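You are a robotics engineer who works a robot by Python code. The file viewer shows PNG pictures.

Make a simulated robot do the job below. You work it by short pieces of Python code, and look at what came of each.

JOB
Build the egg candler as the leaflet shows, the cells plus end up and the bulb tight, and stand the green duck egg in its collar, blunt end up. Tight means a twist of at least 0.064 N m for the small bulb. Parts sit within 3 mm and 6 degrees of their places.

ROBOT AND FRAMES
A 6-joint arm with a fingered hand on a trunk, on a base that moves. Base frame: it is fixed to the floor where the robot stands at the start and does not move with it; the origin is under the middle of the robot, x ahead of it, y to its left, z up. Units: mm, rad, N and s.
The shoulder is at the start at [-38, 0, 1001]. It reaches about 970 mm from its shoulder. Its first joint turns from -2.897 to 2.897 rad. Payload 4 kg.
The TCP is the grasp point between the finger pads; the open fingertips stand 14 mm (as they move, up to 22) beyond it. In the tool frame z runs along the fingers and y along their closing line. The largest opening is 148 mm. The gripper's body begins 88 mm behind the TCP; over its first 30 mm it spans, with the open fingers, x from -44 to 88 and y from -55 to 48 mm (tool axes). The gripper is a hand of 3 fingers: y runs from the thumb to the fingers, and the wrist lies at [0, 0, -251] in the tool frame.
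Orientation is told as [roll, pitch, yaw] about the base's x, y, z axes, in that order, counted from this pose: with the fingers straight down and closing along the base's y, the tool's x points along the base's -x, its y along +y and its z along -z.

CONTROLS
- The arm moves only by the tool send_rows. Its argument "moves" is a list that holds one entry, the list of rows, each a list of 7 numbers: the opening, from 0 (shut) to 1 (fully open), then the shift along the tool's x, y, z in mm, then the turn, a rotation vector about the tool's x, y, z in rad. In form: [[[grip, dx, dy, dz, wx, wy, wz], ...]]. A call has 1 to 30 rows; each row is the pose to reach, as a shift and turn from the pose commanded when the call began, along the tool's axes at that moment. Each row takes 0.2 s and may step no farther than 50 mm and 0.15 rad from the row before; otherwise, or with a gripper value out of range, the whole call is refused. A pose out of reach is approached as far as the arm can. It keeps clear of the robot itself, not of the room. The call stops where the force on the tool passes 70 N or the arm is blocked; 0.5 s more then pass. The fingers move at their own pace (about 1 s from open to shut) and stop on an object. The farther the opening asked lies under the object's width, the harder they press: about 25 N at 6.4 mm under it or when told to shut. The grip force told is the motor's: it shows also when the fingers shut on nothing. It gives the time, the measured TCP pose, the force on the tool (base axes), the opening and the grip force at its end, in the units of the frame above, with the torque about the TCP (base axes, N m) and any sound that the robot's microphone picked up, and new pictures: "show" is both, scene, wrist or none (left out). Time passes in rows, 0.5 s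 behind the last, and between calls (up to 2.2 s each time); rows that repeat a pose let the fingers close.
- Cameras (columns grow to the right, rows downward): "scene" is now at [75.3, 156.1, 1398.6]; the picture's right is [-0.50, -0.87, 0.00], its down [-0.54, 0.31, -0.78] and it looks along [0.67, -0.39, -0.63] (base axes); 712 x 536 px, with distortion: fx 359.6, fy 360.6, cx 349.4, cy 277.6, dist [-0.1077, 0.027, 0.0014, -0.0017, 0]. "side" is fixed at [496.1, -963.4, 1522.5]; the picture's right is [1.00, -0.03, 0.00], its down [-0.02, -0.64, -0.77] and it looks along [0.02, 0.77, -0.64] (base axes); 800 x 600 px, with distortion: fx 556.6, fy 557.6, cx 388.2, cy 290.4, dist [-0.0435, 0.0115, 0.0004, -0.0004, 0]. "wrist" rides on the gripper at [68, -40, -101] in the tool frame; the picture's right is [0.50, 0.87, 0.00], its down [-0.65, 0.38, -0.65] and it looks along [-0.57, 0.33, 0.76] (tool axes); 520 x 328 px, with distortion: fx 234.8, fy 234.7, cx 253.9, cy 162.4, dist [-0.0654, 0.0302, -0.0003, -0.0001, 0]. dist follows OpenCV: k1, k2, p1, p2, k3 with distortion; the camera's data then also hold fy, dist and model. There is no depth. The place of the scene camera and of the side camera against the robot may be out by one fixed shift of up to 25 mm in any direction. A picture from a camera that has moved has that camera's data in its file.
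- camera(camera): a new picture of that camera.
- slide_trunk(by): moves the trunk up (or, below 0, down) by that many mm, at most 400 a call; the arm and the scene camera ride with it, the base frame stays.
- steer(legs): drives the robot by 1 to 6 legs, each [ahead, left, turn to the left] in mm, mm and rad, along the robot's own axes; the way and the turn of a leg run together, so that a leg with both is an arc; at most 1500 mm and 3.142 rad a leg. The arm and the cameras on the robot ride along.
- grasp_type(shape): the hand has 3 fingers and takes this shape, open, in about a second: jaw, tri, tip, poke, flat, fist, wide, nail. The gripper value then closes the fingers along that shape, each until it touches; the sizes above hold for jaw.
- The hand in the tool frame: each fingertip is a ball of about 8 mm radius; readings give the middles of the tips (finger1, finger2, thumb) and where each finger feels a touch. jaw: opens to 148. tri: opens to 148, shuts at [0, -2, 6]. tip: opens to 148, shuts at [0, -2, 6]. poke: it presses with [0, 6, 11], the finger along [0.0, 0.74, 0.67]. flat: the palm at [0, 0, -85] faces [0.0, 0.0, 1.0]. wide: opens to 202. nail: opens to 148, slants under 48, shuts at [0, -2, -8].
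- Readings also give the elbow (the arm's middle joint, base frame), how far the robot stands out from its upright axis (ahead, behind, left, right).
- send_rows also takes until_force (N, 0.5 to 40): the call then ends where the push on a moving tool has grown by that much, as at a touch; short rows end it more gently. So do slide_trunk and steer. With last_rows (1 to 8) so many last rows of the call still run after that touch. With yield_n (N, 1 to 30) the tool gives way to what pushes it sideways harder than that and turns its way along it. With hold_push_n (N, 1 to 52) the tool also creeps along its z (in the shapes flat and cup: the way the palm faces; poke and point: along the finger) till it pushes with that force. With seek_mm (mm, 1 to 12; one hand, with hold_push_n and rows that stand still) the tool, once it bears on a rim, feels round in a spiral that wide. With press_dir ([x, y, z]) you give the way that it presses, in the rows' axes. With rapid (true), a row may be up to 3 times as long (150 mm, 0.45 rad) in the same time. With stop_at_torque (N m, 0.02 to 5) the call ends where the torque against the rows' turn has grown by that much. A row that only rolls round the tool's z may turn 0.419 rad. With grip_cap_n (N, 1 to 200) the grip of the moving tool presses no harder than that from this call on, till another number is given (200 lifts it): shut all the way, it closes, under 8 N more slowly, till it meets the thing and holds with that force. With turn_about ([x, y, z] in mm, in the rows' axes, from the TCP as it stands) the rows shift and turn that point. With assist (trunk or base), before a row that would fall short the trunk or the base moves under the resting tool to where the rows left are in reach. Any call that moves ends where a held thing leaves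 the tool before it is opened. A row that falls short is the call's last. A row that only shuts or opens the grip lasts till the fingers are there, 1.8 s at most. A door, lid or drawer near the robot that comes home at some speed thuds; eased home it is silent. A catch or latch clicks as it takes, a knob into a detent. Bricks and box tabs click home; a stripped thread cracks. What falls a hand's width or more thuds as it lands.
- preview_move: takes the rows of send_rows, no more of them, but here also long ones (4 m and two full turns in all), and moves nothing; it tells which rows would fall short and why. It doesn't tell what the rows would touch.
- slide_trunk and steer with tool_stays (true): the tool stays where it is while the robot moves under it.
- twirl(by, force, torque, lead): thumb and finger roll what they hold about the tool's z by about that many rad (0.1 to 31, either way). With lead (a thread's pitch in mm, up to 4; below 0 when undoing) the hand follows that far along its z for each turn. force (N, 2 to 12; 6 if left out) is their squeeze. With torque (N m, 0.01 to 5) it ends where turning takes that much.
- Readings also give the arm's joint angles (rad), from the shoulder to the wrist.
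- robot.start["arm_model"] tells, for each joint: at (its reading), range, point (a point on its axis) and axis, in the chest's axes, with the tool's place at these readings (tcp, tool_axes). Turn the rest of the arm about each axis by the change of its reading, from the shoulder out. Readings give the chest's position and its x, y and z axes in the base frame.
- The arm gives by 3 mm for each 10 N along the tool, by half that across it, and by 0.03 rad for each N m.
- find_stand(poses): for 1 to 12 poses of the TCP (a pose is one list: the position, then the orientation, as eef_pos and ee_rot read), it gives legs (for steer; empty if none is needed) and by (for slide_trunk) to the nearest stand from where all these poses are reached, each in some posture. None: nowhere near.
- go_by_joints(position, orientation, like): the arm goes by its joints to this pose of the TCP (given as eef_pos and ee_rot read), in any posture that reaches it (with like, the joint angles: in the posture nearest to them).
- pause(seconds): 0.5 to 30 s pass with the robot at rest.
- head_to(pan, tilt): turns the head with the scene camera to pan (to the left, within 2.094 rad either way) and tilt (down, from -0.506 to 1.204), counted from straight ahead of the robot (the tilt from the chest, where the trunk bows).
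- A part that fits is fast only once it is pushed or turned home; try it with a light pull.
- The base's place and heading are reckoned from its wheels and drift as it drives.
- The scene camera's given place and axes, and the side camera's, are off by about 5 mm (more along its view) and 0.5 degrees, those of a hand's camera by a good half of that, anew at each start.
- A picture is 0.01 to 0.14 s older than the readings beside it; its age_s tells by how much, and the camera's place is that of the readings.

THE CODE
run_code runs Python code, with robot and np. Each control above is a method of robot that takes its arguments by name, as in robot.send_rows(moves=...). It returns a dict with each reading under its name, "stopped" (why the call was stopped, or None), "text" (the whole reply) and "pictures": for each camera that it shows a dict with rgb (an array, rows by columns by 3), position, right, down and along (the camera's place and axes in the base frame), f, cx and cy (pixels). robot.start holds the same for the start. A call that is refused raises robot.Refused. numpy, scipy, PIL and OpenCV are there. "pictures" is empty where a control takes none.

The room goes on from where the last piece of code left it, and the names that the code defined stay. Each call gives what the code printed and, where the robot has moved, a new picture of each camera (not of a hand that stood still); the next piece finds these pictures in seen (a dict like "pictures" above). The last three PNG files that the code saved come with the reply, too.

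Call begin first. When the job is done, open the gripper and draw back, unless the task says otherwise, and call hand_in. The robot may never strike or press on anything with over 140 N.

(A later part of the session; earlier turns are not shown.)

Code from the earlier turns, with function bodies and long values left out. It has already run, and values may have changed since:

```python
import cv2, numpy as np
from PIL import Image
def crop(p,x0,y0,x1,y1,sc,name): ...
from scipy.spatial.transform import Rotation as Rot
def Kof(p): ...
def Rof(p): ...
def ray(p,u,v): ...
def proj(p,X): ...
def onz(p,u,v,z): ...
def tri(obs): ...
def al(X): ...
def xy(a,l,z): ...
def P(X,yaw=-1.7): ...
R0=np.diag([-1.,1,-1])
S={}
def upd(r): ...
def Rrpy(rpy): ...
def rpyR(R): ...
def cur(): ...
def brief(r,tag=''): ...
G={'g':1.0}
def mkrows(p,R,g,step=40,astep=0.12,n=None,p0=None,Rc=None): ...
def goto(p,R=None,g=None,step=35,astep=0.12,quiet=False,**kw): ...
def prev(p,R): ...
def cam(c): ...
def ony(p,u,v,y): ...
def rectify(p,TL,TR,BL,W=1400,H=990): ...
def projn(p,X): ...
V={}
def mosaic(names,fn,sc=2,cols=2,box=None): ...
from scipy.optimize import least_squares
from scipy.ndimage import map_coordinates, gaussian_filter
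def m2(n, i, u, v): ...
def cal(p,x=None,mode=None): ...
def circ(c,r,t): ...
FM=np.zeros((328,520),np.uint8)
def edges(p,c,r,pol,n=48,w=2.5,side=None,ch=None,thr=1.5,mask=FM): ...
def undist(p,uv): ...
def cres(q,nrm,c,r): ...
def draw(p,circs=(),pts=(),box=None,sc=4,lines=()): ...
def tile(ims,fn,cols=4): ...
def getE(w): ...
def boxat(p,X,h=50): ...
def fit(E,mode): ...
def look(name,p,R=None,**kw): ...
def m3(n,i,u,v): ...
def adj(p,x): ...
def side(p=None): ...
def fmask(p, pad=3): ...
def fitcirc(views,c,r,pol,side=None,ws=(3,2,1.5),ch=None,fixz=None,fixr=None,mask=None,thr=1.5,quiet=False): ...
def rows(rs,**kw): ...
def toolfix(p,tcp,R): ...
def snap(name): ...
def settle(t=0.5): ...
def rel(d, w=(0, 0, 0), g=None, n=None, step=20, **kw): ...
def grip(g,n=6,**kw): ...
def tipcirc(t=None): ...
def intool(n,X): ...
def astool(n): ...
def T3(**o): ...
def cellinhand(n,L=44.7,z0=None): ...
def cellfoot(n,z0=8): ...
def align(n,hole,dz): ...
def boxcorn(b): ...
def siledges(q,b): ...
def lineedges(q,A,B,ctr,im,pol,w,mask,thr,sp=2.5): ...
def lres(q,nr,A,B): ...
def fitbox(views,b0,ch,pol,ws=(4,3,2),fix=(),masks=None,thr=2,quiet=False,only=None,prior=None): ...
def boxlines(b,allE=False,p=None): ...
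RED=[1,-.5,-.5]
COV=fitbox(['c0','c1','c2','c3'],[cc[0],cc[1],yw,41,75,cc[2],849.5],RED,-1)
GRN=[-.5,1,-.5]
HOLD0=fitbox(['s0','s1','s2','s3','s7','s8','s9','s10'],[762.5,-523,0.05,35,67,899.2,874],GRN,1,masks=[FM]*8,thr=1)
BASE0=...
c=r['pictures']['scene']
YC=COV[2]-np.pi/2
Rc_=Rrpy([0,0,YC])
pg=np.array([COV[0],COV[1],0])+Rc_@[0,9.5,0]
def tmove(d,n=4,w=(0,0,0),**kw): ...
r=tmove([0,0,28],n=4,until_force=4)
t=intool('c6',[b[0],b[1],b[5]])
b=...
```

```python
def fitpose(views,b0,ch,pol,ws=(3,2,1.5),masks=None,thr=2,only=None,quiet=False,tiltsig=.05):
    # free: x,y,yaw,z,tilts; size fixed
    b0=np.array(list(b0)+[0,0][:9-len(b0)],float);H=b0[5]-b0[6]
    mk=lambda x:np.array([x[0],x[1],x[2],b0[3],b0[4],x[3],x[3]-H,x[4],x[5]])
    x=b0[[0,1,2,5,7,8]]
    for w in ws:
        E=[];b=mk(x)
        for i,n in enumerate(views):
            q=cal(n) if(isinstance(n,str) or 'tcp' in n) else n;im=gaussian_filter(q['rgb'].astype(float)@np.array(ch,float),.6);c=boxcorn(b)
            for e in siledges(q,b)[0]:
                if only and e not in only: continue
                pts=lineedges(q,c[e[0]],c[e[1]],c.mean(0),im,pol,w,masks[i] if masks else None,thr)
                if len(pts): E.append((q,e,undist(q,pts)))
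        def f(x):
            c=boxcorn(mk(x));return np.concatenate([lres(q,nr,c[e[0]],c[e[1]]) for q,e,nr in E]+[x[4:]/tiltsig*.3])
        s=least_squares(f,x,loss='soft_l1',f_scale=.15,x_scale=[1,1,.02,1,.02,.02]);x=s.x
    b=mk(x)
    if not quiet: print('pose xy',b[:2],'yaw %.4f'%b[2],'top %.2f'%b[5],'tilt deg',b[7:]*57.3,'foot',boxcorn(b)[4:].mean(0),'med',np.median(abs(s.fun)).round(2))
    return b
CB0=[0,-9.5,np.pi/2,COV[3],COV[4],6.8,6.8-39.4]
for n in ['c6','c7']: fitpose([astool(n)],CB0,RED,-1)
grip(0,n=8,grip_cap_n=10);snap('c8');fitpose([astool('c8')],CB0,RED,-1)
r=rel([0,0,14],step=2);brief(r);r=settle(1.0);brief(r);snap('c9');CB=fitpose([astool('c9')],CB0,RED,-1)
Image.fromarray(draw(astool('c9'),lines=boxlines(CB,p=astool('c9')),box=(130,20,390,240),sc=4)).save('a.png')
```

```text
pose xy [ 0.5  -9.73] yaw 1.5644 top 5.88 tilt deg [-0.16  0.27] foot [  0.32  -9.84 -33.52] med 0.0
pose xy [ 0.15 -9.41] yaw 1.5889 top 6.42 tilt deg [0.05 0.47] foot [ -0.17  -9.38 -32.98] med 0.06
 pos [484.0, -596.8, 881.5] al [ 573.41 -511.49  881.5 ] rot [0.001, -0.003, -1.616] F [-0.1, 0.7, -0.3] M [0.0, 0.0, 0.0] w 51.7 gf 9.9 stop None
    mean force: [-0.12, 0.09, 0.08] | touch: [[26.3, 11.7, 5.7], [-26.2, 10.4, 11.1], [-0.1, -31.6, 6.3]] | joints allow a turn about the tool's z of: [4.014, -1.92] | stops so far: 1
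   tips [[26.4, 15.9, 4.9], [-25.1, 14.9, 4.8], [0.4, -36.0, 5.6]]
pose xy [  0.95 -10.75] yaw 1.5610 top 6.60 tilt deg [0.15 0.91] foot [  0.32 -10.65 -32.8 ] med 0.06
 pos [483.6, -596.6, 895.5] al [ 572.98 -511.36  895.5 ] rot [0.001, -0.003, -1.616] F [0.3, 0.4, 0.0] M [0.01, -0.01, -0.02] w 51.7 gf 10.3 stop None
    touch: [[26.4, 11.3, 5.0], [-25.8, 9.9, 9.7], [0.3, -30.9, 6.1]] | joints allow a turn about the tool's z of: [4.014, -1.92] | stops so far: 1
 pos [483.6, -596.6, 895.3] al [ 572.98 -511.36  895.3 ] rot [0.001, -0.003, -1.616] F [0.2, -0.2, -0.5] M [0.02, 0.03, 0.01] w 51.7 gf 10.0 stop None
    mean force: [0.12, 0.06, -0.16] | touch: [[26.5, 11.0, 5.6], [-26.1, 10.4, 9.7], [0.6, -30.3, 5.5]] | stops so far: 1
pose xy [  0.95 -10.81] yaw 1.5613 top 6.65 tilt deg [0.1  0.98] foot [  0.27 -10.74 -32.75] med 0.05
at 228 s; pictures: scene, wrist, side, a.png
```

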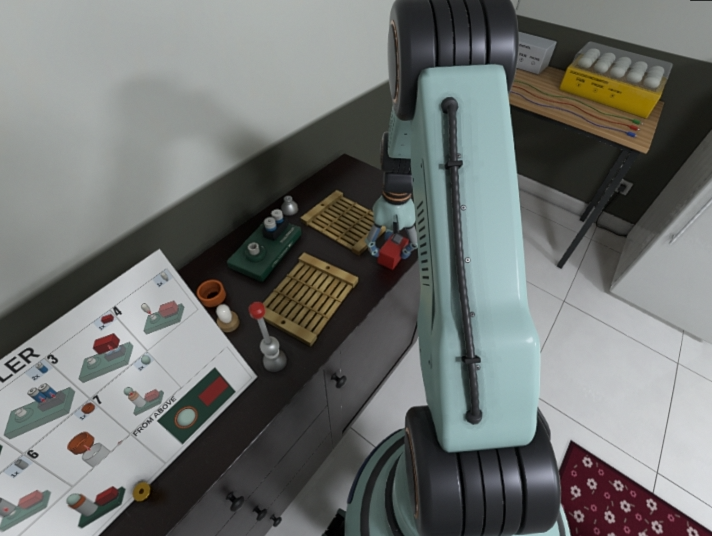

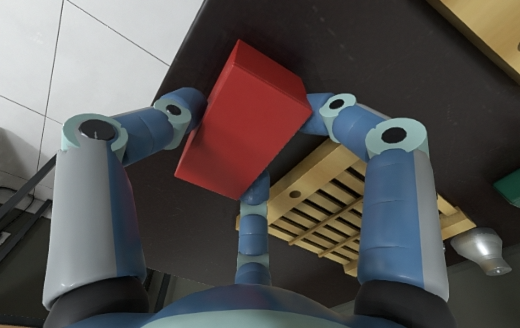

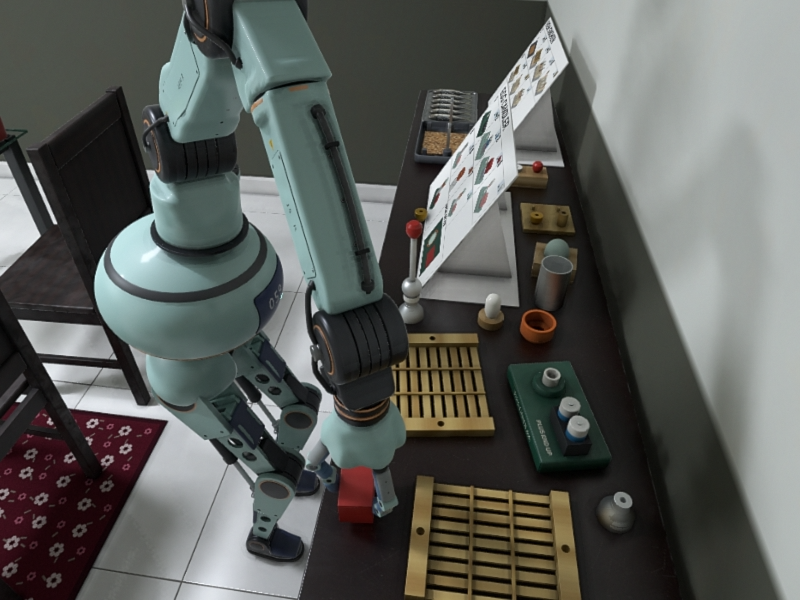

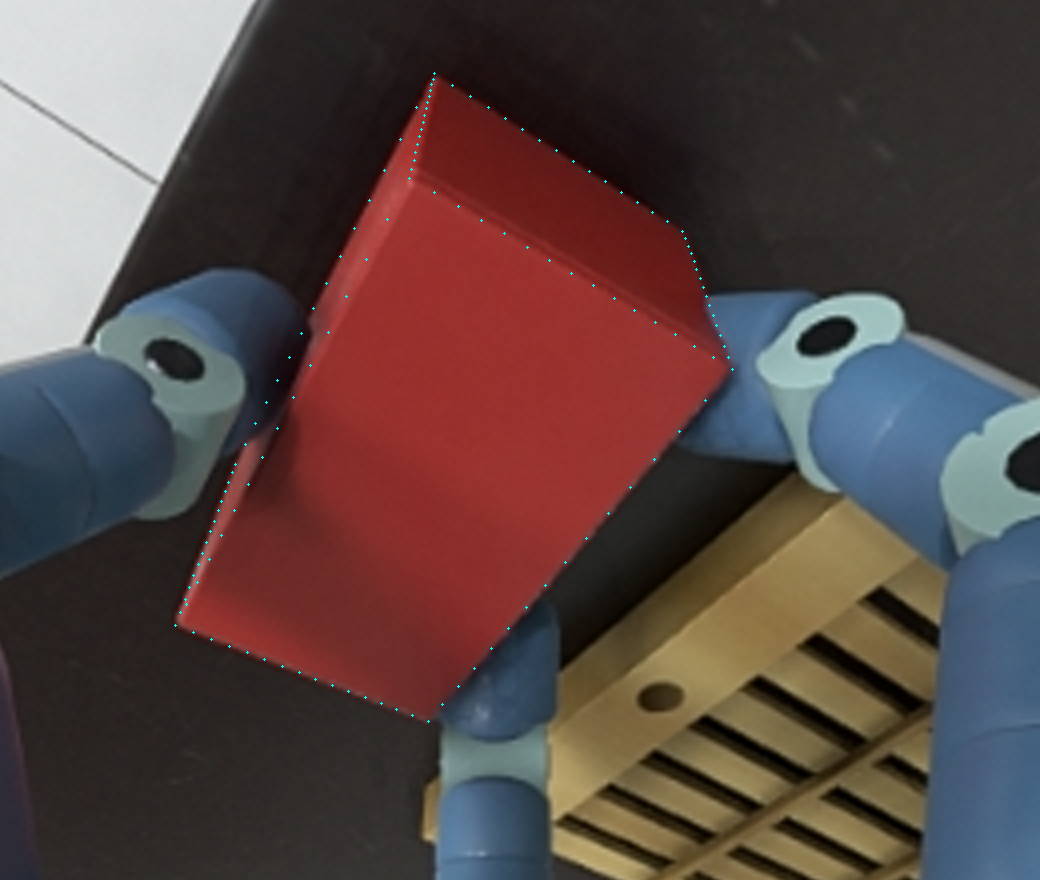

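```python
HOLD=fitbox(['z4','z5','z6'],np.r_[764.4,-521.3,HOLD0[2:]],GRN,1,thr=1,fix=(3,4,5,6),ws=(3,2))
BASE=fitbox(['z4','z5','z6'],BASE0+[2,2,0,0,0,0,0],GRN,-1,masks=[FM]*3,thr=1,fix=(3,4,5,6),ws=(4,3,2))
def holder_from_base(B): 
    o=Rot.from_euler('z',B[2]-BASE0[2]).apply(np.r_[np.array([762.6,-523.0])-BASE0[:2],0]);return np.r_[B[:2]+o[:2],B[2]-BASE0[2]+0.0505]
print(holder_from_base(BASE))
def coverpose(n,b=None):
    b=fitpose([astool(n)],CB if b is None else b,RED,-1);p=V[n];M=p['R']@R0
    c=boxcorn(b)@M.T+p['tcp'];foot=c[4:].mean(0);up=c[:4].mean(0)-foot;up/=np.linalg.norm(up);ly=c[3]-c[0]
    yaw=(np.arctan2(ly[1],ly[0])-np.pi/2+np.pi/2)%np.pi-np.pi/2
    return foot,up,yaw,b
def coveralign(n,H,z):
    foot,up,yaw,b=coverpose(n);w=np.cross(up,[0,0,1]);w[2]=H[2]-yaw;p=V[n]['tcp']
    d=np.r_[H[:2]-foot[:2],z-foot[2]];print('foot',foot,'target',H,'err',d,'turn deg',w*57.3);return d+np.cross(w,p-foot),w
rel([0,0,110],step=15);settle();snap('d0')
H=holder_from_base(BASE);H[:2]=(H[:2]+HOLD[:2])/2
d,w=coveralign('d0',H,975);r=rel(d,w,step=20);brief(r);settle();snap('d1')
B1=fitbox(['d1'],BASE,GRN,-1,thr=1.5,fix=(3,4,5,6),ws=(3,2));print(holder_from_base(B1))
d,w=coveralign('d1',holder_from_base(B1),930)
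Image.fromarray(draw('d1',lines=boxlines(B1,p='d1')+boxlines(HOLD,p='d1'),box=(100,0,420,240),sc=4)).save('a.png')
```

```text
box [ 764.86 -522.      0.05   33.76   65.38  898.93  873.29] yaw 0.0493 med 0.29 244
box [ 762.13 -472.61    0.05   98.31  177.5   871.68  847.5 ] yaw 0.0549 med 0.35 624
[ 765.12 -522.62    0.06]
pose xy [  0.98 -10.86] yaw 1.5618 top 6.55 tilt deg [0.19 0.93] foot [  0.34 -10.73 -32.84] med 0.06
foot [ 473.09 -596.47  973.04] target [ 764.99 -522.31    0.06] err [291.9   74.16   1.96] turn deg [-0.75  0.28  6.34]
 pos [774.7, -518.2, 1007.0] al [ 847.75 -387.31 1007.  ] rot [-0.001, -0.014, -1.505] F [0.2, 0.5, 0.2] M [-0.01, 0.03, -0.01] w 51.4 gf 9.6 stop None
    touch: [[25.8, 11.5, 5.7], [-26.4, 10.0, 10.5], [0.3, -30.0, 6.2]] | joints allow a turn about the tool's z of: [3.665, -2.269] | stops so far: 1
box [ 762.39 -471.64    0.04   98.31  177.5   871.68  847.5 ] yaw 0.0403 med 0.11 102
[ 764.65 -521.68    0.04]
pose xy [  1.13 -10.81] yaw 1.5613 top 6.53 tilt deg [-0.    0.97] foot [  0.47 -10.81 -32.86] med 0.07
foot [ 764.67 -520.83  974.99] target [ 764.65 -521.68    0.04] err [ -0.02  -0.85 -44.99] turn deg [-0.18  0.16 -0.6 ]
at 234 s; pictures: scene, wrist, side, a.png
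```

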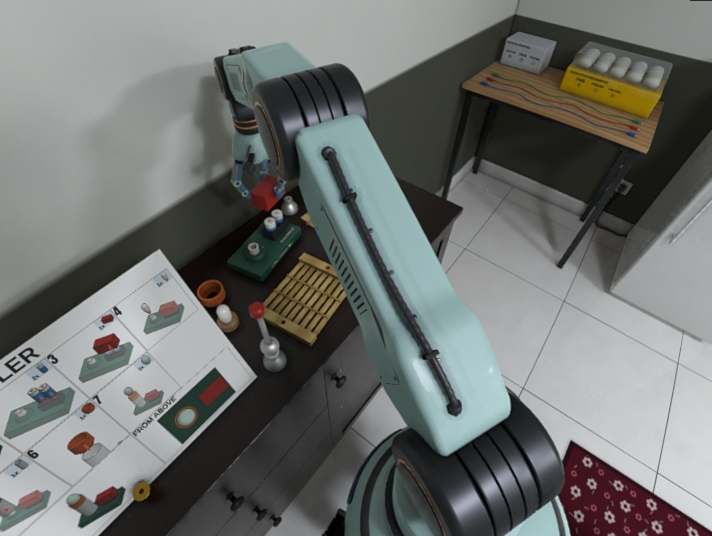

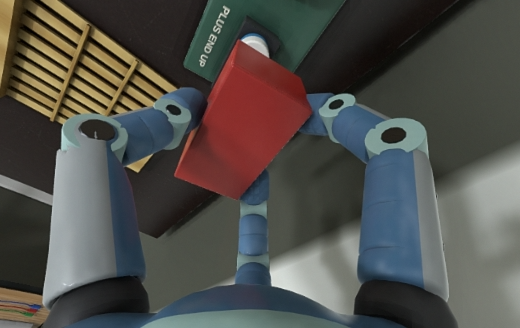

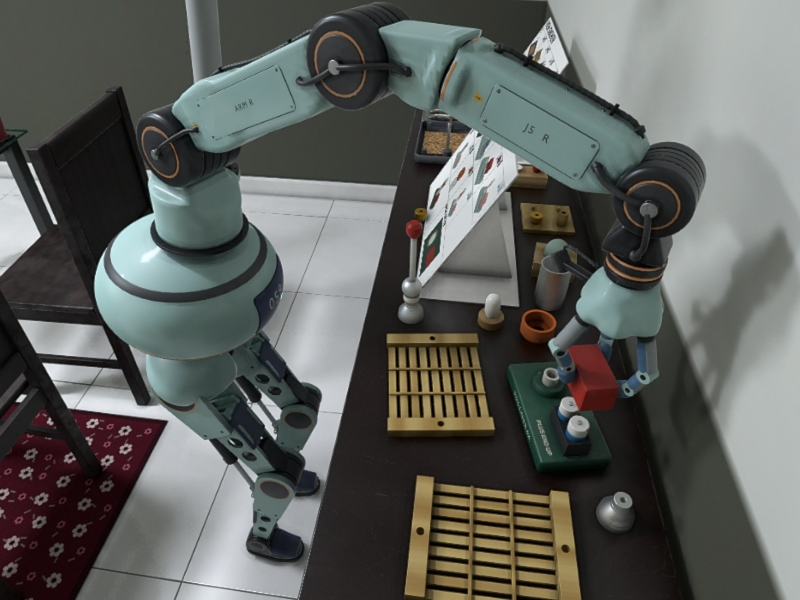

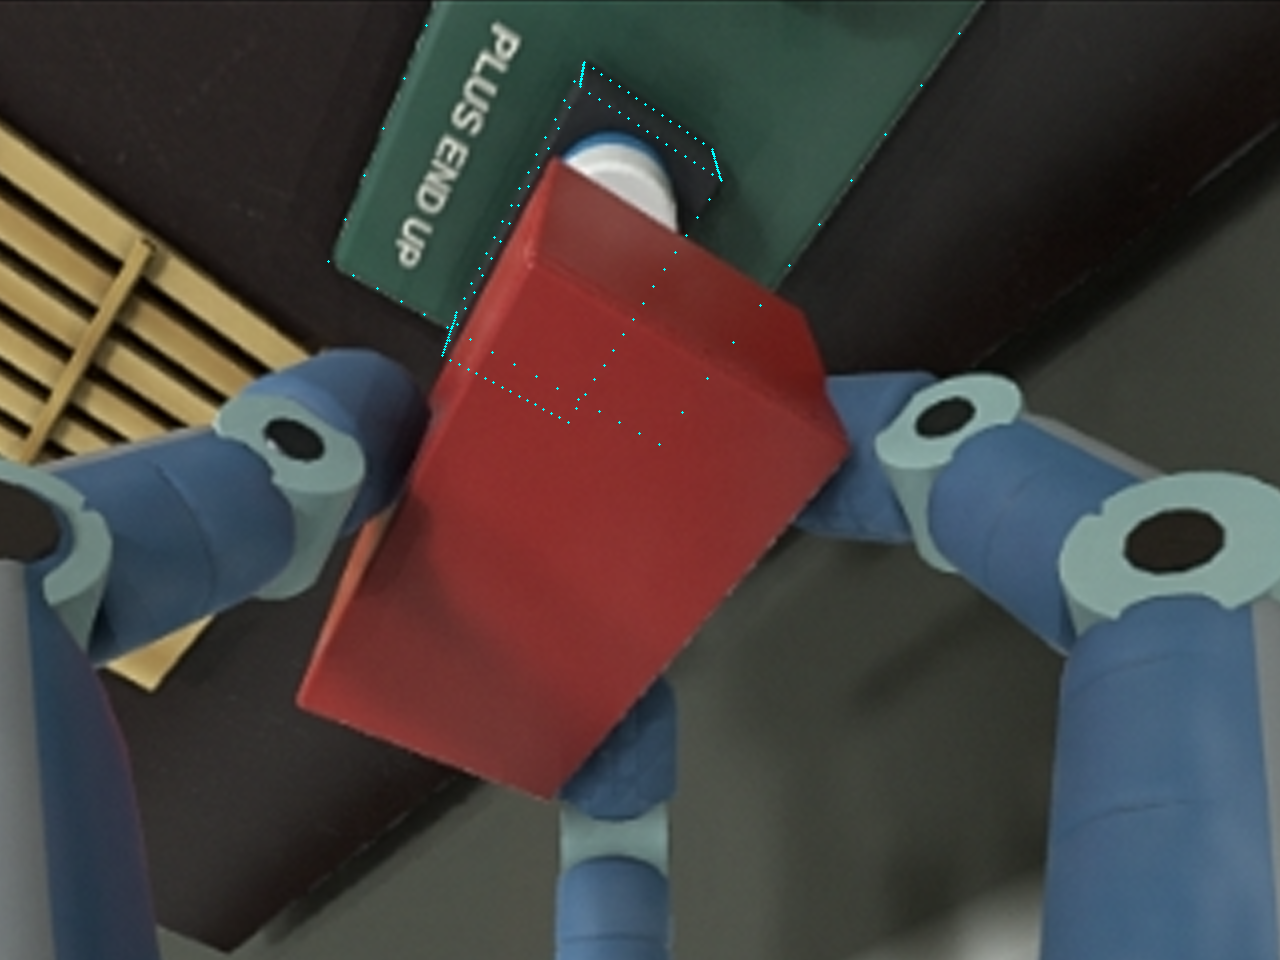

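```python
def nonred(n,pad=3):
    im=V[n]['rgb'].astype(int);m=((im[...,0]-im[...,1])>25)|((im[...,2]-im[...,1])>12)|(im.sum(2)>520)
    return cv2.dilate(m.astype(np.uint8),np.ones((2*pad+1,2*pad+1),np.uint8))
def locate(n):
    m=nonred(n)
    B=fitbox([n],BASE,GRN,-1,thr=1.5,fix=(3,4,5,6),ws=(3,2),masks=[m]);Hh=fitbox([n],HOLD,GRN,1,thr=1,fix=(2,3,4,5,6),ws=(3,2),masks=[nonred(n,2)])
    return holder_from_base(B),Hh
Hb,Hh=locate('d1');print(Hb,Hh[:3])
d,w=coveralign('d1',np.r_[(Hb[:2]+Hh[:2])/2,0.048],928);r=rel(d,w*[0,0,1],step=10,until_force=3);brief(r);settle();snap('d2')
Hb,Hh=locate('d2');print(Hb,Hh[:3])
d,w=coveralign('d2',np.r_[(Hb[:2]+Hh[:2])/2,0.048],904)
if np.hypot(*d[:2])<2.5:
    r=rel(d,step=4,until_force=3);brief(r);settle();snap('d3')
    Hb,Hh=locate('d3');print(Hb,Hh[:3]);d,w=coveralign('d3',np.r_[(Hb[:2]+Hh[:2])/2,0.048],902)
    p=side();tile([draw('d3',lines=boxlines(Hh,p='d3'),box=(180,10,330,160),sc=5),draw(p,box=boxat(p,[763,-524,900],50),sc=7.5)],'a.png',2)
```

```text
box [ 762.39 -471.61    0.04   98.31  177.5   871.68  847.5 ] yaw 0.0403 med 0.11 97
box [ 764.86 -521.11    0.05   33.76   65.38  898.93  873.29] yaw 0.0493 med 0.09 35
[ 764.64 -521.65    0.04] [ 764.86 -521.11    0.05]
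pose xy [  1.13 -10.81] yaw 1.5613 top 6.53 tilt deg [-0.    0.97] foot [  0.47 -10.81 -32.86] med 0.07
foot [ 764.67 -520.83  974.99] target [ 764.75 -521.38    0.05] err [  0.09  -0.55 -46.99] turn deg [-0.18  0.16 -0.25]
 pos [775.5, -520.1, 960.5] al [ 848.85 -389.06  960.5 ] rot [0.003, -0.014, -1.509] F [0.1, -0.2, -1.1] M [0.0, 0.01, -0.02] w 51.4 gf 10.0 stop None
    touch: [[26.0, 11.1, 5.0], [-25.6, 9.4, 10.3], [-0.3, -30.7, 5.4]] | joints allow a turn about the tool's z of: [3.665, -2.269] | stops so far: 1
box [ 762.27 -454.33    0.04   98.31  177.5   871.68  847.5 ] yaw 0.0428 med 0.08 135
box [ 765.57 -521.63    0.05   33.76   65.38  898.93  873.29] yaw 0.0493 med 0.07 29
[ 764.65 -504.37    0.04] [ 765.57 -521.63    0.05]
pose xy [  1.09 -10.85] yaw 1.5608 top 6.61 tilt deg [0.04 0.97] foot [  0.42 -10.82 -32.79] med 0.07
foot [ 765.29 -522.13  928.45] target [ 765.11 -513.      0.05] err [ -0.17   9.13 -24.45] turn deg [-0.18  0.21 -0.22]
at 237 s; pictures: scene, wrist, side
```

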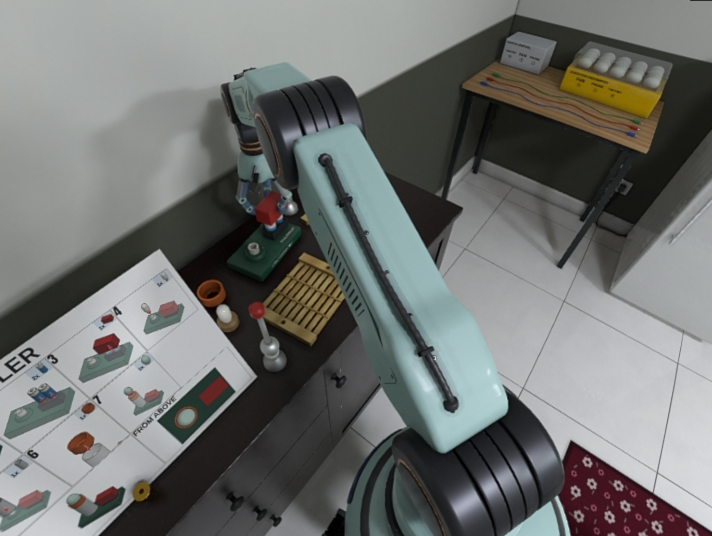

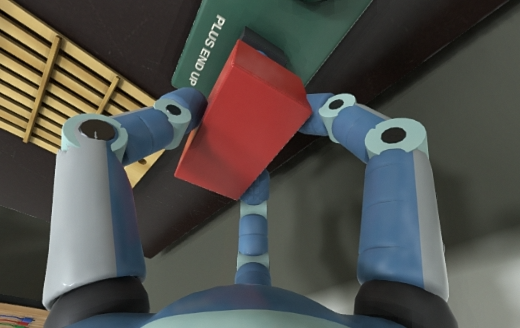

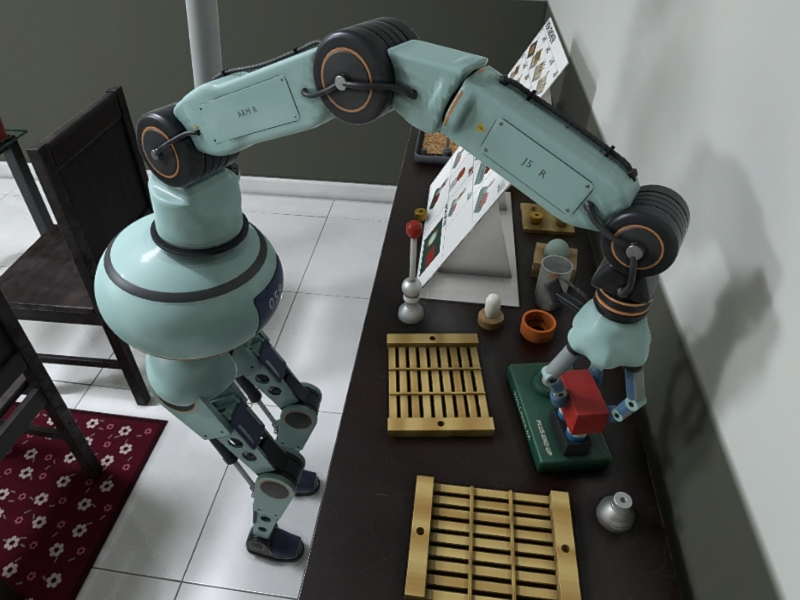

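```python
d,w=coveralign('d2',np.r_[765.2,-521.6,0.047],903.5)
r=rel(d,step=4,until_force=3);brief(r);settle();snap('d3')
Hb,Hh=locate('d3');print(Hb,Hh[:3]);d,w=coveralign('d3',np.r_[(Hb[0]+Hh[0])/2,Hh[1],0.047],902)
p=side();tile([draw('d3',lines=boxlines(Hh,p='d3'),box=(180,10,330,160),sc=5),draw(p,box=boxat(p,[763,-524,900],50),sc=7.5)],'a.png',2)
```

```text
pose xy [  1.09 -10.85] yaw 1.5608 top 6.61 tilt deg [0.04 0.97] foot [  0.42 -10.82 -32.79] med 0.07
foot [ 765.29 -522.13  928.45] target [ 765.2  -521.6     0.05] err [ -0.09   0.53 -24.95] turn deg [-0.18  0.21 -0.28]
 pos [775.8, -519.4, 935.2] al [ 849.03 -388.32  935.2 ] rot [0.003, -0.014, -1.509] F [-0.2, -0.1, 0.3] M [-0.02, 0.02, -0.01] w 51.4 gf 10.5 stop None
    touch: [[26.2, 11.3, 4.9], [-25.5, 9.5, 9.4], [0.1, -30.8, 6.6]] | joints allow a turn about the tool's z of: [3.665, -2.269] | stops so far: 1
box [ 762.55 -472.06    0.04   98.31  177.5   871.68  847.5 ] yaw 0.0399 med 0.09 166
box [ 764.46 -521.32    0.05   33.76   65.38  898.93  873.29] yaw 0.0493 med 0.04 26
[ 764.79 -522.1     0.04] [ 764.46 -521.32    0.05]
pose xy [  1.09 -10.78] yaw 1.5605 top 6.53 tilt deg [-0.06  0.94] foot [  0.44 -10.82 -32.87] med 0.07
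foot [ 765.48 -521.12  902.94] target [ 764.62 -521.32    0.05] err [-0.86 -0.2  -0.94] turn deg [-0.14  0.1  -0.26]
at 240 s; pictures: scene, wrist, side, a.png
```

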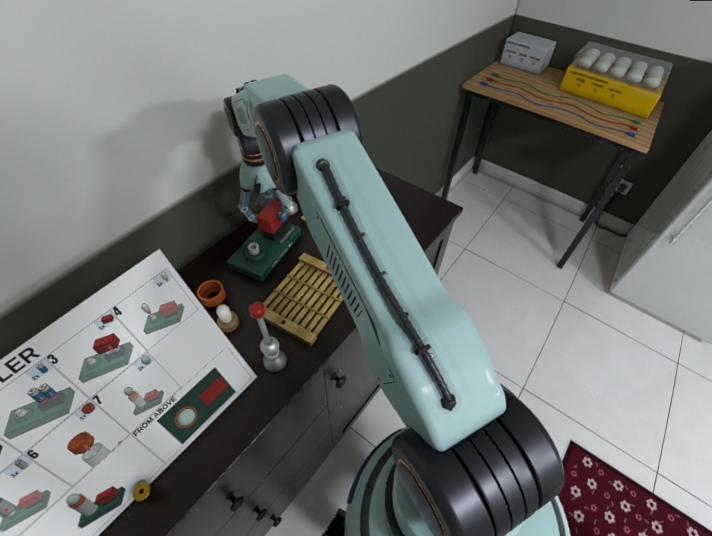

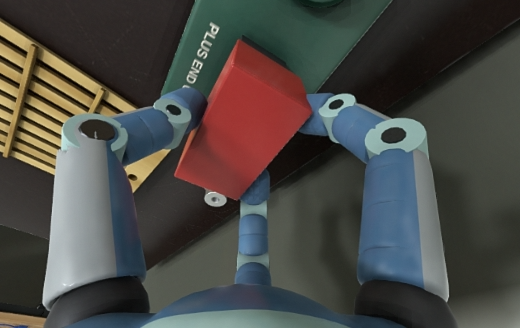

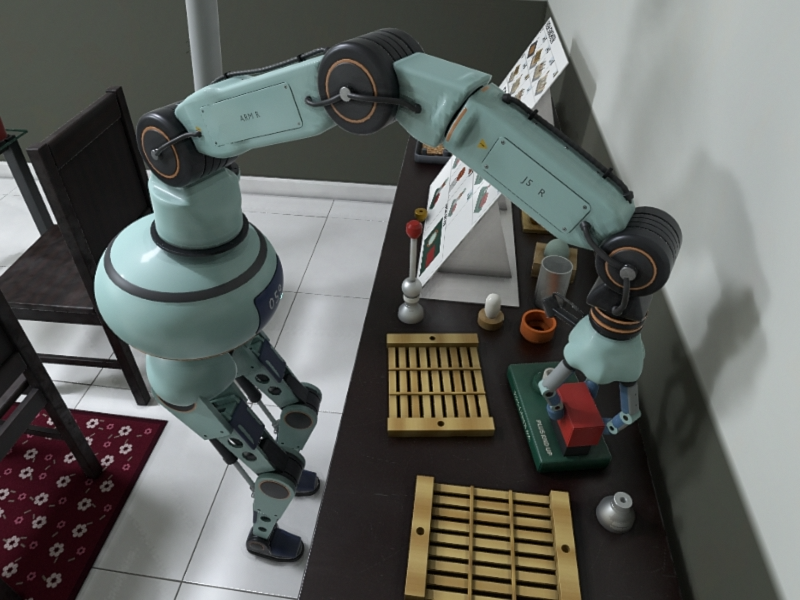

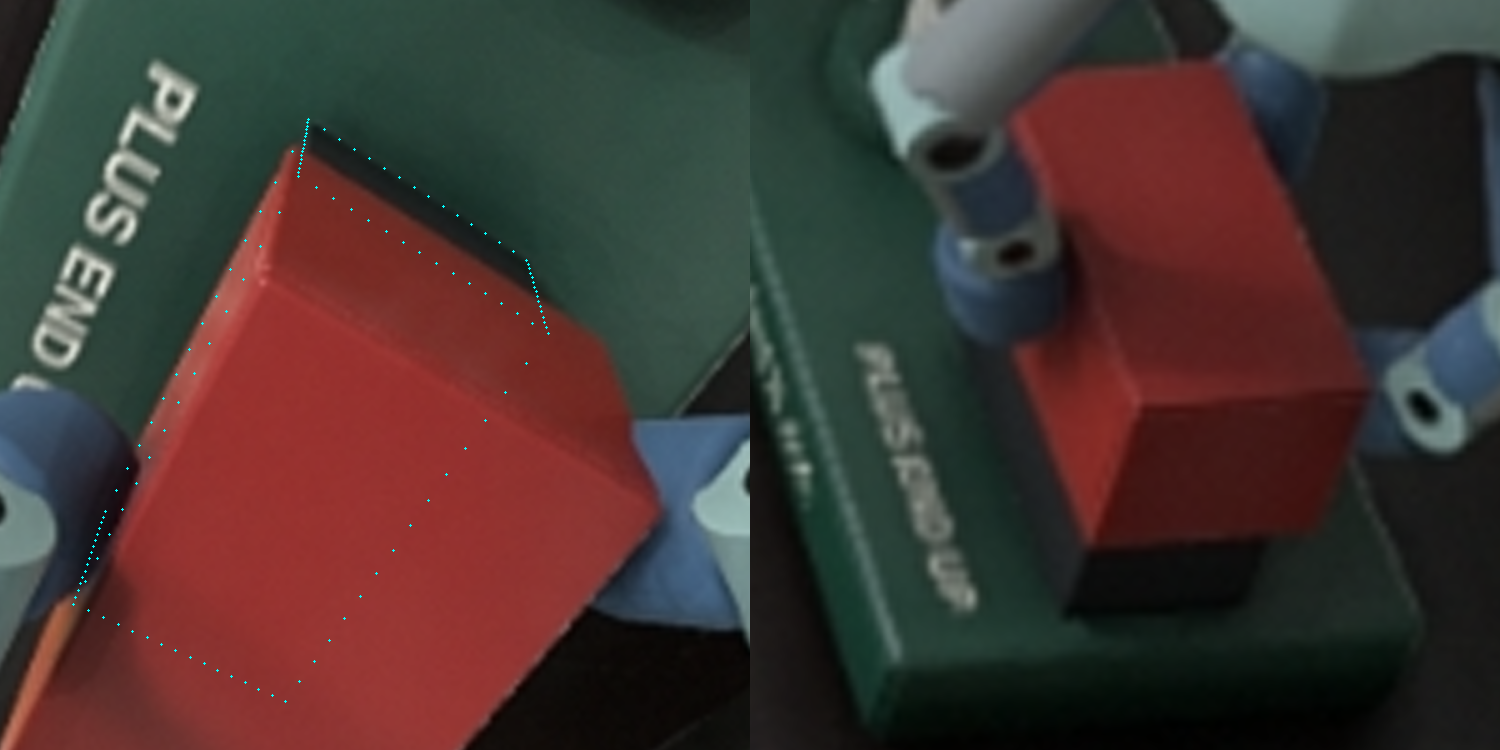

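```python
r=rel([-0.85,-0.2,-1],w=[0,0,-0.005],n=2);brief(r)
r=rel([0,0,-22],step=1.5,until_force=3);brief(r);r=settle();brief(r);snap('d4');print(coverpose('d4')[:3])
```

```text
pos [774.4, -519.7, 934.0] al [ 847.7  -388.84  934.  ] rot [0.002, -0.015, -1.513] F [1.0, 0.1, 0.1] M [0.02, 0.02, 0.0] w 51.4 gf 10.2 stop None
    touch: [[26.4, 10.5, 5.2], [-25.9, 9.6, 10.1], [0.5, -30.7, 5.5]] | joints allow a turn about the tool's z of: [3.665, -2.269] | stops so far: 1
 pos [775.2, -519.4, 921.6] al [ 848.44 -388.41  921.6 ] rot [0.002, -0.015, -1.513] F [0.4, 0.2, 1.7] M [0.01, 0.03, -0.02] w 51.6 gf 10.3 stop stopped in row 13: the force on the tool changed by as much as was asked; the commanded pose now lies on the row's line, as far along as the tool got
    touch: [[26.5, 10.7, 5.0], [-25.7, 10.1, 10.2], [-0.2, -30.4, 5.5]] | joints allow a turn about the tool's z of: [3.665, -2.269] | heard: snap | stops so far: 1 | stopped in row 13: the force on the tool changed by as much as was asked; the commanded pose now lies on the row's line, as far along as the tool got
 pos [775.2, -519.4, 921.6] al [ 848.44 -388.41  921.6 ] rot [0.002, -0.015, -1.513] F [0.5, -0.8, 2.0] M [0.03, -0.02, 0.02] w 51.6 gf 10.5 stop None
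    mean force: [-0.1, -0.14, 1.62] | touch: [[26.7, 11.3, 5.1], [-25.8, 10.3, 10.6], [0.1, -31.2, 6.4]] | stops so far: 1
pose xy [  1.16 -10.75] yaw 1.5602 top 6.65 tilt deg [-0.26  1.19] foot [  0.34 -10.93 -32.74] med 0.06
(array([ 764.64, -520.82,  888.68]), array([ 0.  , -0.01,  1.  ]), np.float64(0.047148798886779364))
at 244 s; pictures: scene, wrist, side
```

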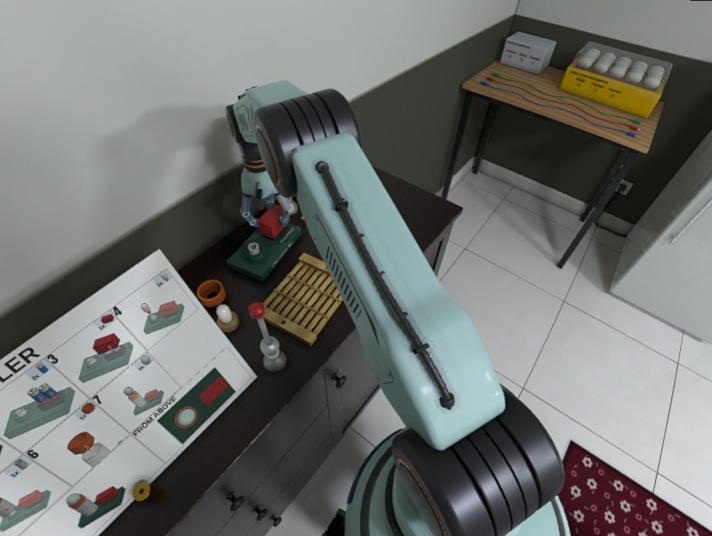

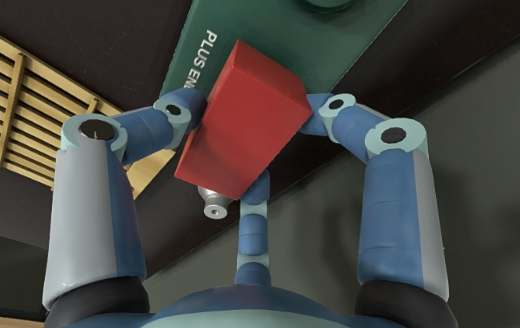

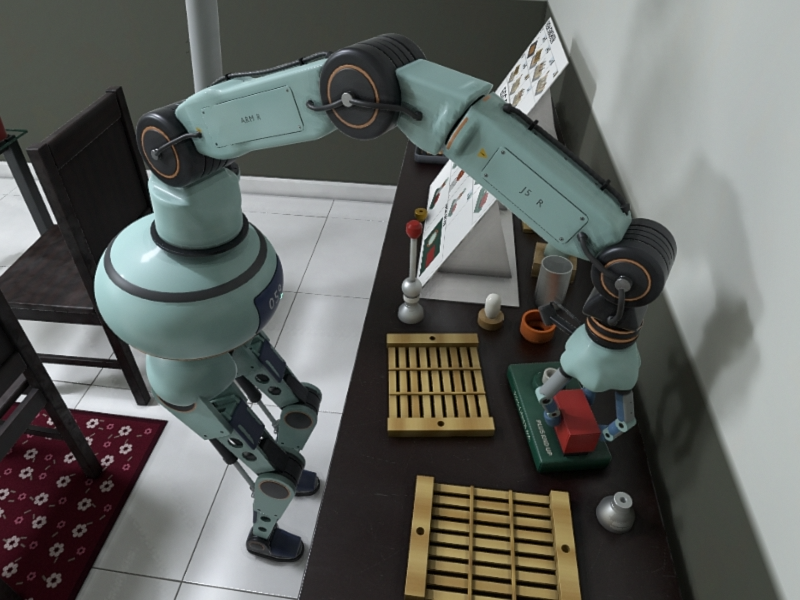

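```python
r=rel([0,0,-5],step=0.7,until_force=6);brief(r);r=settle();brief(r);snap('d5');print(coverpose('d5')[:3])
r=rel([0,0,3.5],step=0.5,until_force=8);brief(r);r=settle();brief(r);snap('d6');print(coverpose('d6')[:3])
```

```text
pos [775.2, -519.3, 921.5] al [ 848.42 -388.32  921.5 ] rot [0.0, -0.015, -1.513] F [0.3, 0.1, 1.9] M [0.04, 0.01, 0.0] w 51.6 gf 10.2 stop stopped in row 7: the force on the tool changed by as much as was asked; the commanded pose now lies on the row's line, as far along as the tool got
    touch: [[25.2, 11.1, 4.9], [-25.8, 9.9, 10.2], [0.2, -30.9, 5.3]] | joints allow a turn about the tool's z of: [3.665, -2.269] | stops so far: 1 | stopped in row 7: the force on the tool changed by as much as was asked; the commanded pose now lies on the row's line, as far along as the tool got
 pos [775.2, -519.3, 921.5] al [ 848.42 -388.32  921.5 ] rot [0.0, -0.015, -1.513] F [1.0, 0.6, 1.1] M [0.05, 0.02, -0.03] w 51.6 gf 10.3 stop None
    mean force: [0.45, -0.09, 1.37] | touch: [[25.5, 11.2, 5.4], [-26.2, 10.2, 9.4], [0.0, -30.6, 5.8]] | stops so far: 1
pose xy [  1.2  -10.71] yaw 1.5599 top 6.76 tilt deg [-0.25  1.12] foot [  0.43 -10.88 -32.63] med 0.06
(array([ 764.62, -520.79,  888.7 ]), array([ 0., -0.,  1.]), np.float64(0.04689625186324897))
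 pos [775.2, -519.3, 922.1] al [ 848.42 -388.32  922.1 ] rot [0.001, -0.014, -1.515] F [0.0, -0.3, -4.2] M [0.0, -0.03, -0.03] w 51.8 gf 9.4 stop None
    touch: [[25.8, 10.7, 4.5], [-25.5, 10.2, 9.8], [-0.2, -31.0, 6.1]] | joints allow a turn about the tool's z of: [3.665, -2.269] | stops so far: 1
 pos [775.3, -519.4, 922.1] al [ 848.54 -388.4   922.1 ] rot [0.004, -0.012, -1.516] F [-1.0, 0.6, -5.0] M [0.03, -0.03, -0.01] w 51.8 gf 10.5 stop None
    mean force: [-0.74, 0.01, -4.48] | touch: [[26.2, 10.6, 4.7], [-26.2, 9.5, 9.8], [0.1, -30.6, 6.1]] | stops so far: 1
pose xy [  1.12 -10.82] yaw 1.5608 top 6.16 tilt deg [-0.3   1.12] foot [  0.35 -11.02 -33.23] med 0.06
(array([ 764.74, -521.2 ,  888.54]), array([ 0.  , -0.01,  1.  ]), np.float64(0.044858981373733675))
at 249 s; pictures: scene, wrist, side
```

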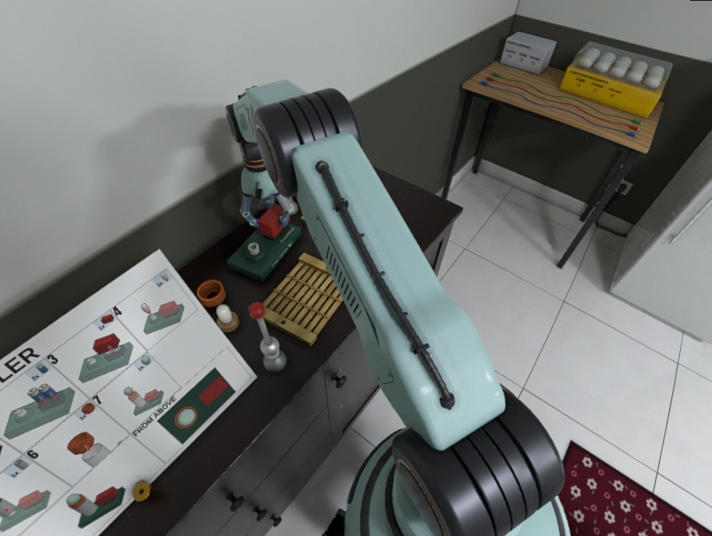

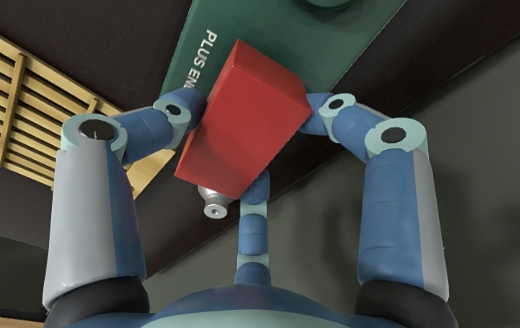

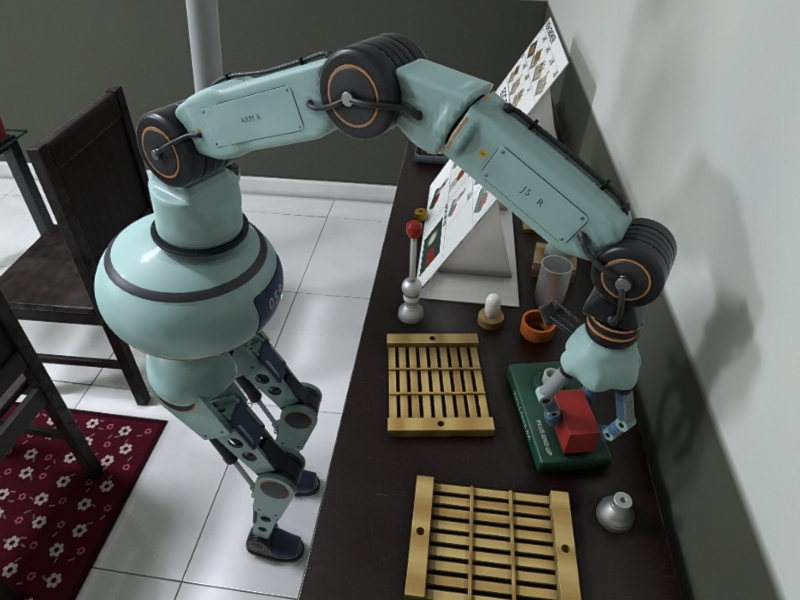

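```python
r=rel([0,0,-2.2],n=3);brief(r);settle();brief(S)
grip(0.58,n=6)
r=rel([0,0,50],step=10);brief(r)
SK=np.array([760.3,-432.4,900.9])
look('e0',np.r_[SK[:2],965],-1.5,g=0.9)
look('e1',np.r_[SK[:2],965],-0.3)
look('e2',np.r_[SK[:2],965],0.55)
o=fitcirc(['e0','e1','e2'],SK,12,-1,side=('far',1.4),ws=(4,3,2));i_=fitcirc(['e0','e1','e2'],o[:3],8.3,1)
CV=fitpose(['e0','e1'],[764.7,-521,0.047,COV[3],COV[4],928,888.6],RED,-1,masks=[FM]*2)
tile([draw(n,[(o,o[3]),(i_,i_[3])],box=boxat(n,SK-[0,0,12],50),sc=5) for n in ['e0','e1','e2']],'a.png',3)
```

```text
pos [775.4, -519.5, 921.9] al [ 848.65 -388.48  921.9 ] rot [0.003, -0.013, -1.517] F [-1.7, 1.0, -1.5] M [-0.01, -0.03, 0.0] w 51.8 gf 9.9 stop None
    touch: [[26.6, 10.8, 4.9], [-26.2, 10.4, 10.1], [-0.3, -30.6, 6.4]] | joints allow a turn about the tool's z of: [3.665, -2.269] | stops so far: 1
 pos [775.3, -519.4, 921.9] al [ 848.54 -388.4   921.9 ] rot [0.003, -0.013, -1.517] F [-0.9, 0.8, -0.9] M [-0.02, -0.01, -0.03] w 51.8 gf 10.6 stop None
    mean force: [-0.5, 0.16, -1.06] | touch: [[26.0, 10.1, 5.2], [-25.7, 9.8, 10.1], [-0.1, -31.3, 6.0]] | stops so far: 1
 pos [775.3, -519.4, 922.0] al [ 848.54 -388.4   922.  ] rot [0.002, -0.014, -1.514] F [0.2, -0.5, 0.3] M [-0.03, 0.0, -0.02] w 85.7 gf 0.1 stop None
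    mean force: [0.0, -0.21, -0.22] | joints allow a turn about the tool's z of: [3.665, -2.269] | stops so far: 1
   tips [[45.6, 25.8, 6.2], [-43.9, 25.5, 4.5], [-0.2, -51.2, 6.4]]
 pos [774.4, -518.7, 971.5] al [ 847.54 -387.85  971.5 ] rot [0.002, -0.014, -1.514] F [0.7, -0.2, 0.4] M [0.0, -0.01, 0.04] w 85.7 gf 0.1 stop None
    joints allow a turn about the tool's z of: [3.665, -2.269] | stops so far: 1
 pos [760.6, -432.5, 965.8] al [ 820.1  -304.98  965.8 ] rot [-0.002, -0.004, -1.496] F [-0.5, -0.2, 0.5] M [-0.02, 0.01, -0.02] w 131.6 gf 0.0 stop None
    joints allow a turn about the tool's z of: [3.491, -2.443] | stops so far: 1
 pos [760.2, -433.8, 964.7] al [ 819.91 -306.33  964.7 ] rot [-0.001, 0.003, -0.305] F [0.6, 0.1, -0.4] M [0.0, 0.01, 0.0] w 131.7 gf 0.0 stop None
    joints allow a turn about the tool's z of: [4.712, -1.222] | stops so far: 1
 pos [758.5, -432.7, 963.6] al [ 818.05 -305.51  963.6 ] rot [-0.003, -0.005, 0.553] F [-0.7, -0.5, 0.3] M [0.03, 0.01, 0.0] w 131.7 gf 0.1 stop None
    joints allow a turn about the tool's z of: [5.585, -0.349] | stops so far: 1
circle [ 760.4  -431.89  900.62   12.1 ] al [ 819.8  -304.41  900.62] med 0.28 110
circle [ 759.69 -431.85  901.26    8.29] al [ 819.09 -304.49  901.26] med 0.41 92
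pose xy [ 764.86 -520.55] yaw 0.0421 top 928.03 tilt deg [-0.35  0.63] foot [ 764.43 -520.79  888.63] med 0.18
at 260 s; pictures: scene, wrist, side, a.png
```

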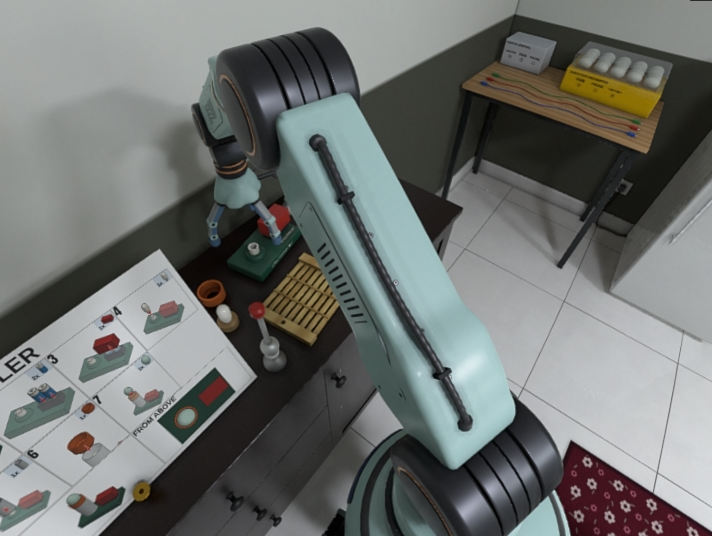

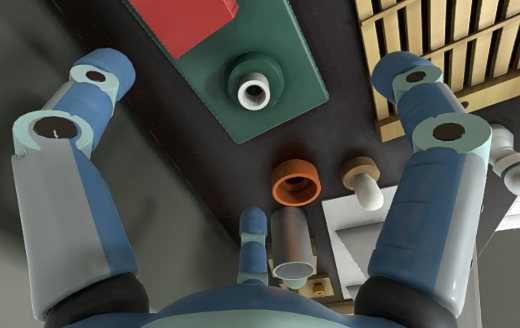

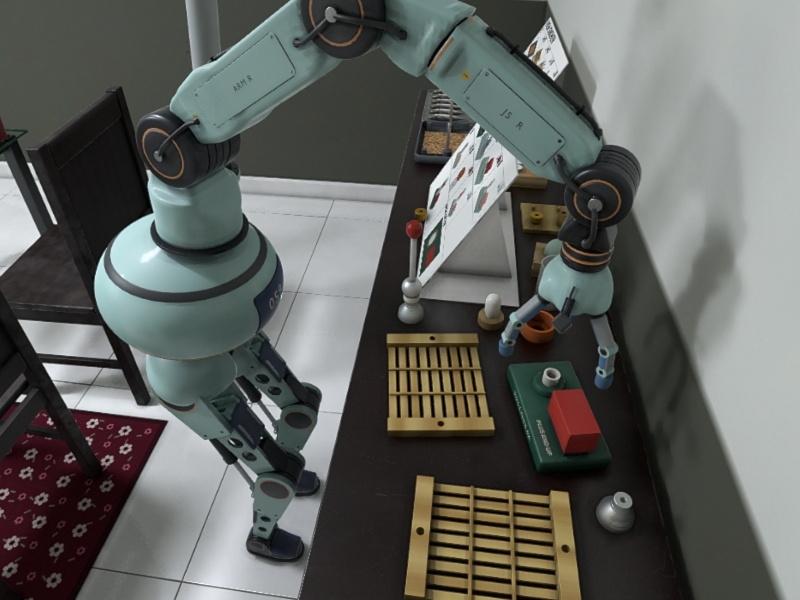

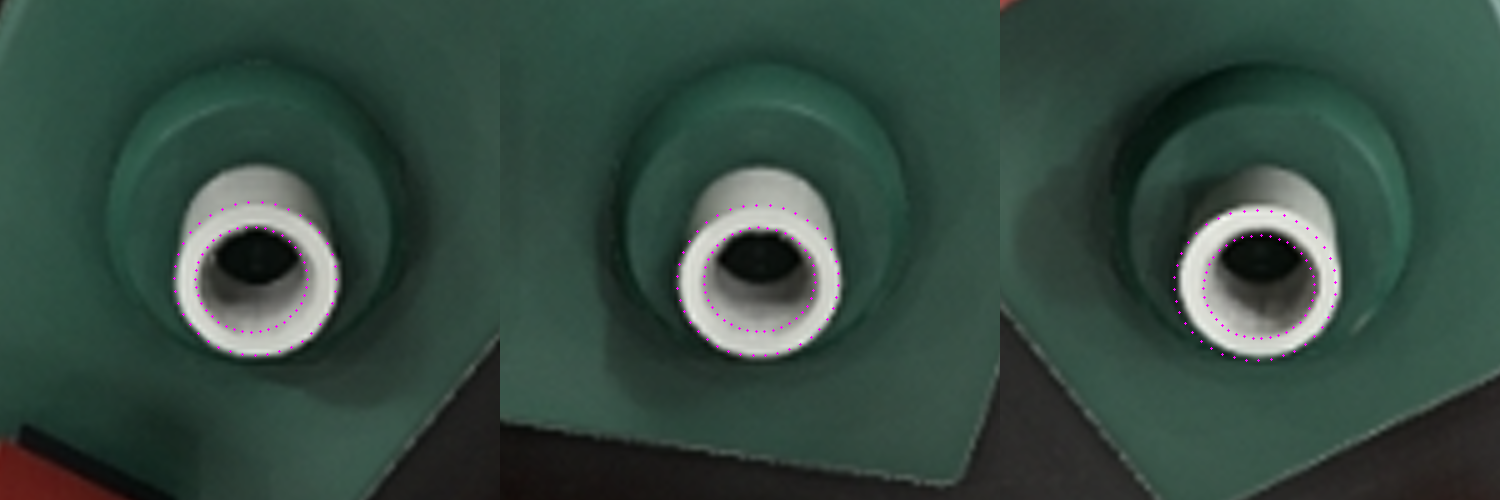

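```python
SK=np.array([760.2,-431.9,900.9])
look('f0',xy(740,-270,960),0.55,g=1.0)
look('f1',xy(700,-290,1060),0.5)
look('f2',xy(690,-250,1200),0.3)
look('f3',xy(640,-130,1230),-0.68)
mosaic(['f0','f1','f2','f3'],'a.png',sc=1.5)
r=upd(robot.head_to(pan=-0.35,tilt=0.85))
```

```text
pos [687.1, -384.9, 961.9] al [ 739.92 -269.78  961.9 ] rot [0.002, 0.002, 0.551] F [0.4, -0.3, -0.7] M [0.0, 0.03, 0.01] w 147.6 gf 0.1 stop None
    joints allow a turn about the tool's z of: [5.585, -0.349] | stops so far: 1
 pos [646.6, -397.6, 1058.9] al [ 701.98 -288.8  1058.9 ] rot [-0.005, -0.003, 0.501] F [-0.4, 0.7, -0.1] M [-0.03, 0.04, 0.01] w 147.6 gf 0.2 stop None
    joints allow a turn about the tool's z of: [5.585, -0.349] | stops so far: 1
 pos [640.6, -358.8, 1201.0] al [ 689.83 -251.47 1201.  ] rot [0.002, 0.005, 0.302] F [-0.4, 0.5, 0.7] M [0.01, -0.01, 0.0] w 147.6 gf 0.0 stop None
    joints allow a turn about the tool's z of: [5.236, -0.524] | stops so far: 1
 pos [611.6, -229.9, 1228.4] al [ 640.54 -128.88 1228.4 ] rot [-0.003, -0.009, -0.683] F [-0.2, 0.3, 0.6] M [0.01, 0.01, 0.03] w 147.6 gf 0.0 stop None
    joints allow a turn about the tool's z of: [4.014, -1.92] | stops so far: 1
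at 269 s; pictures: scene, wrist, side, a.png
```

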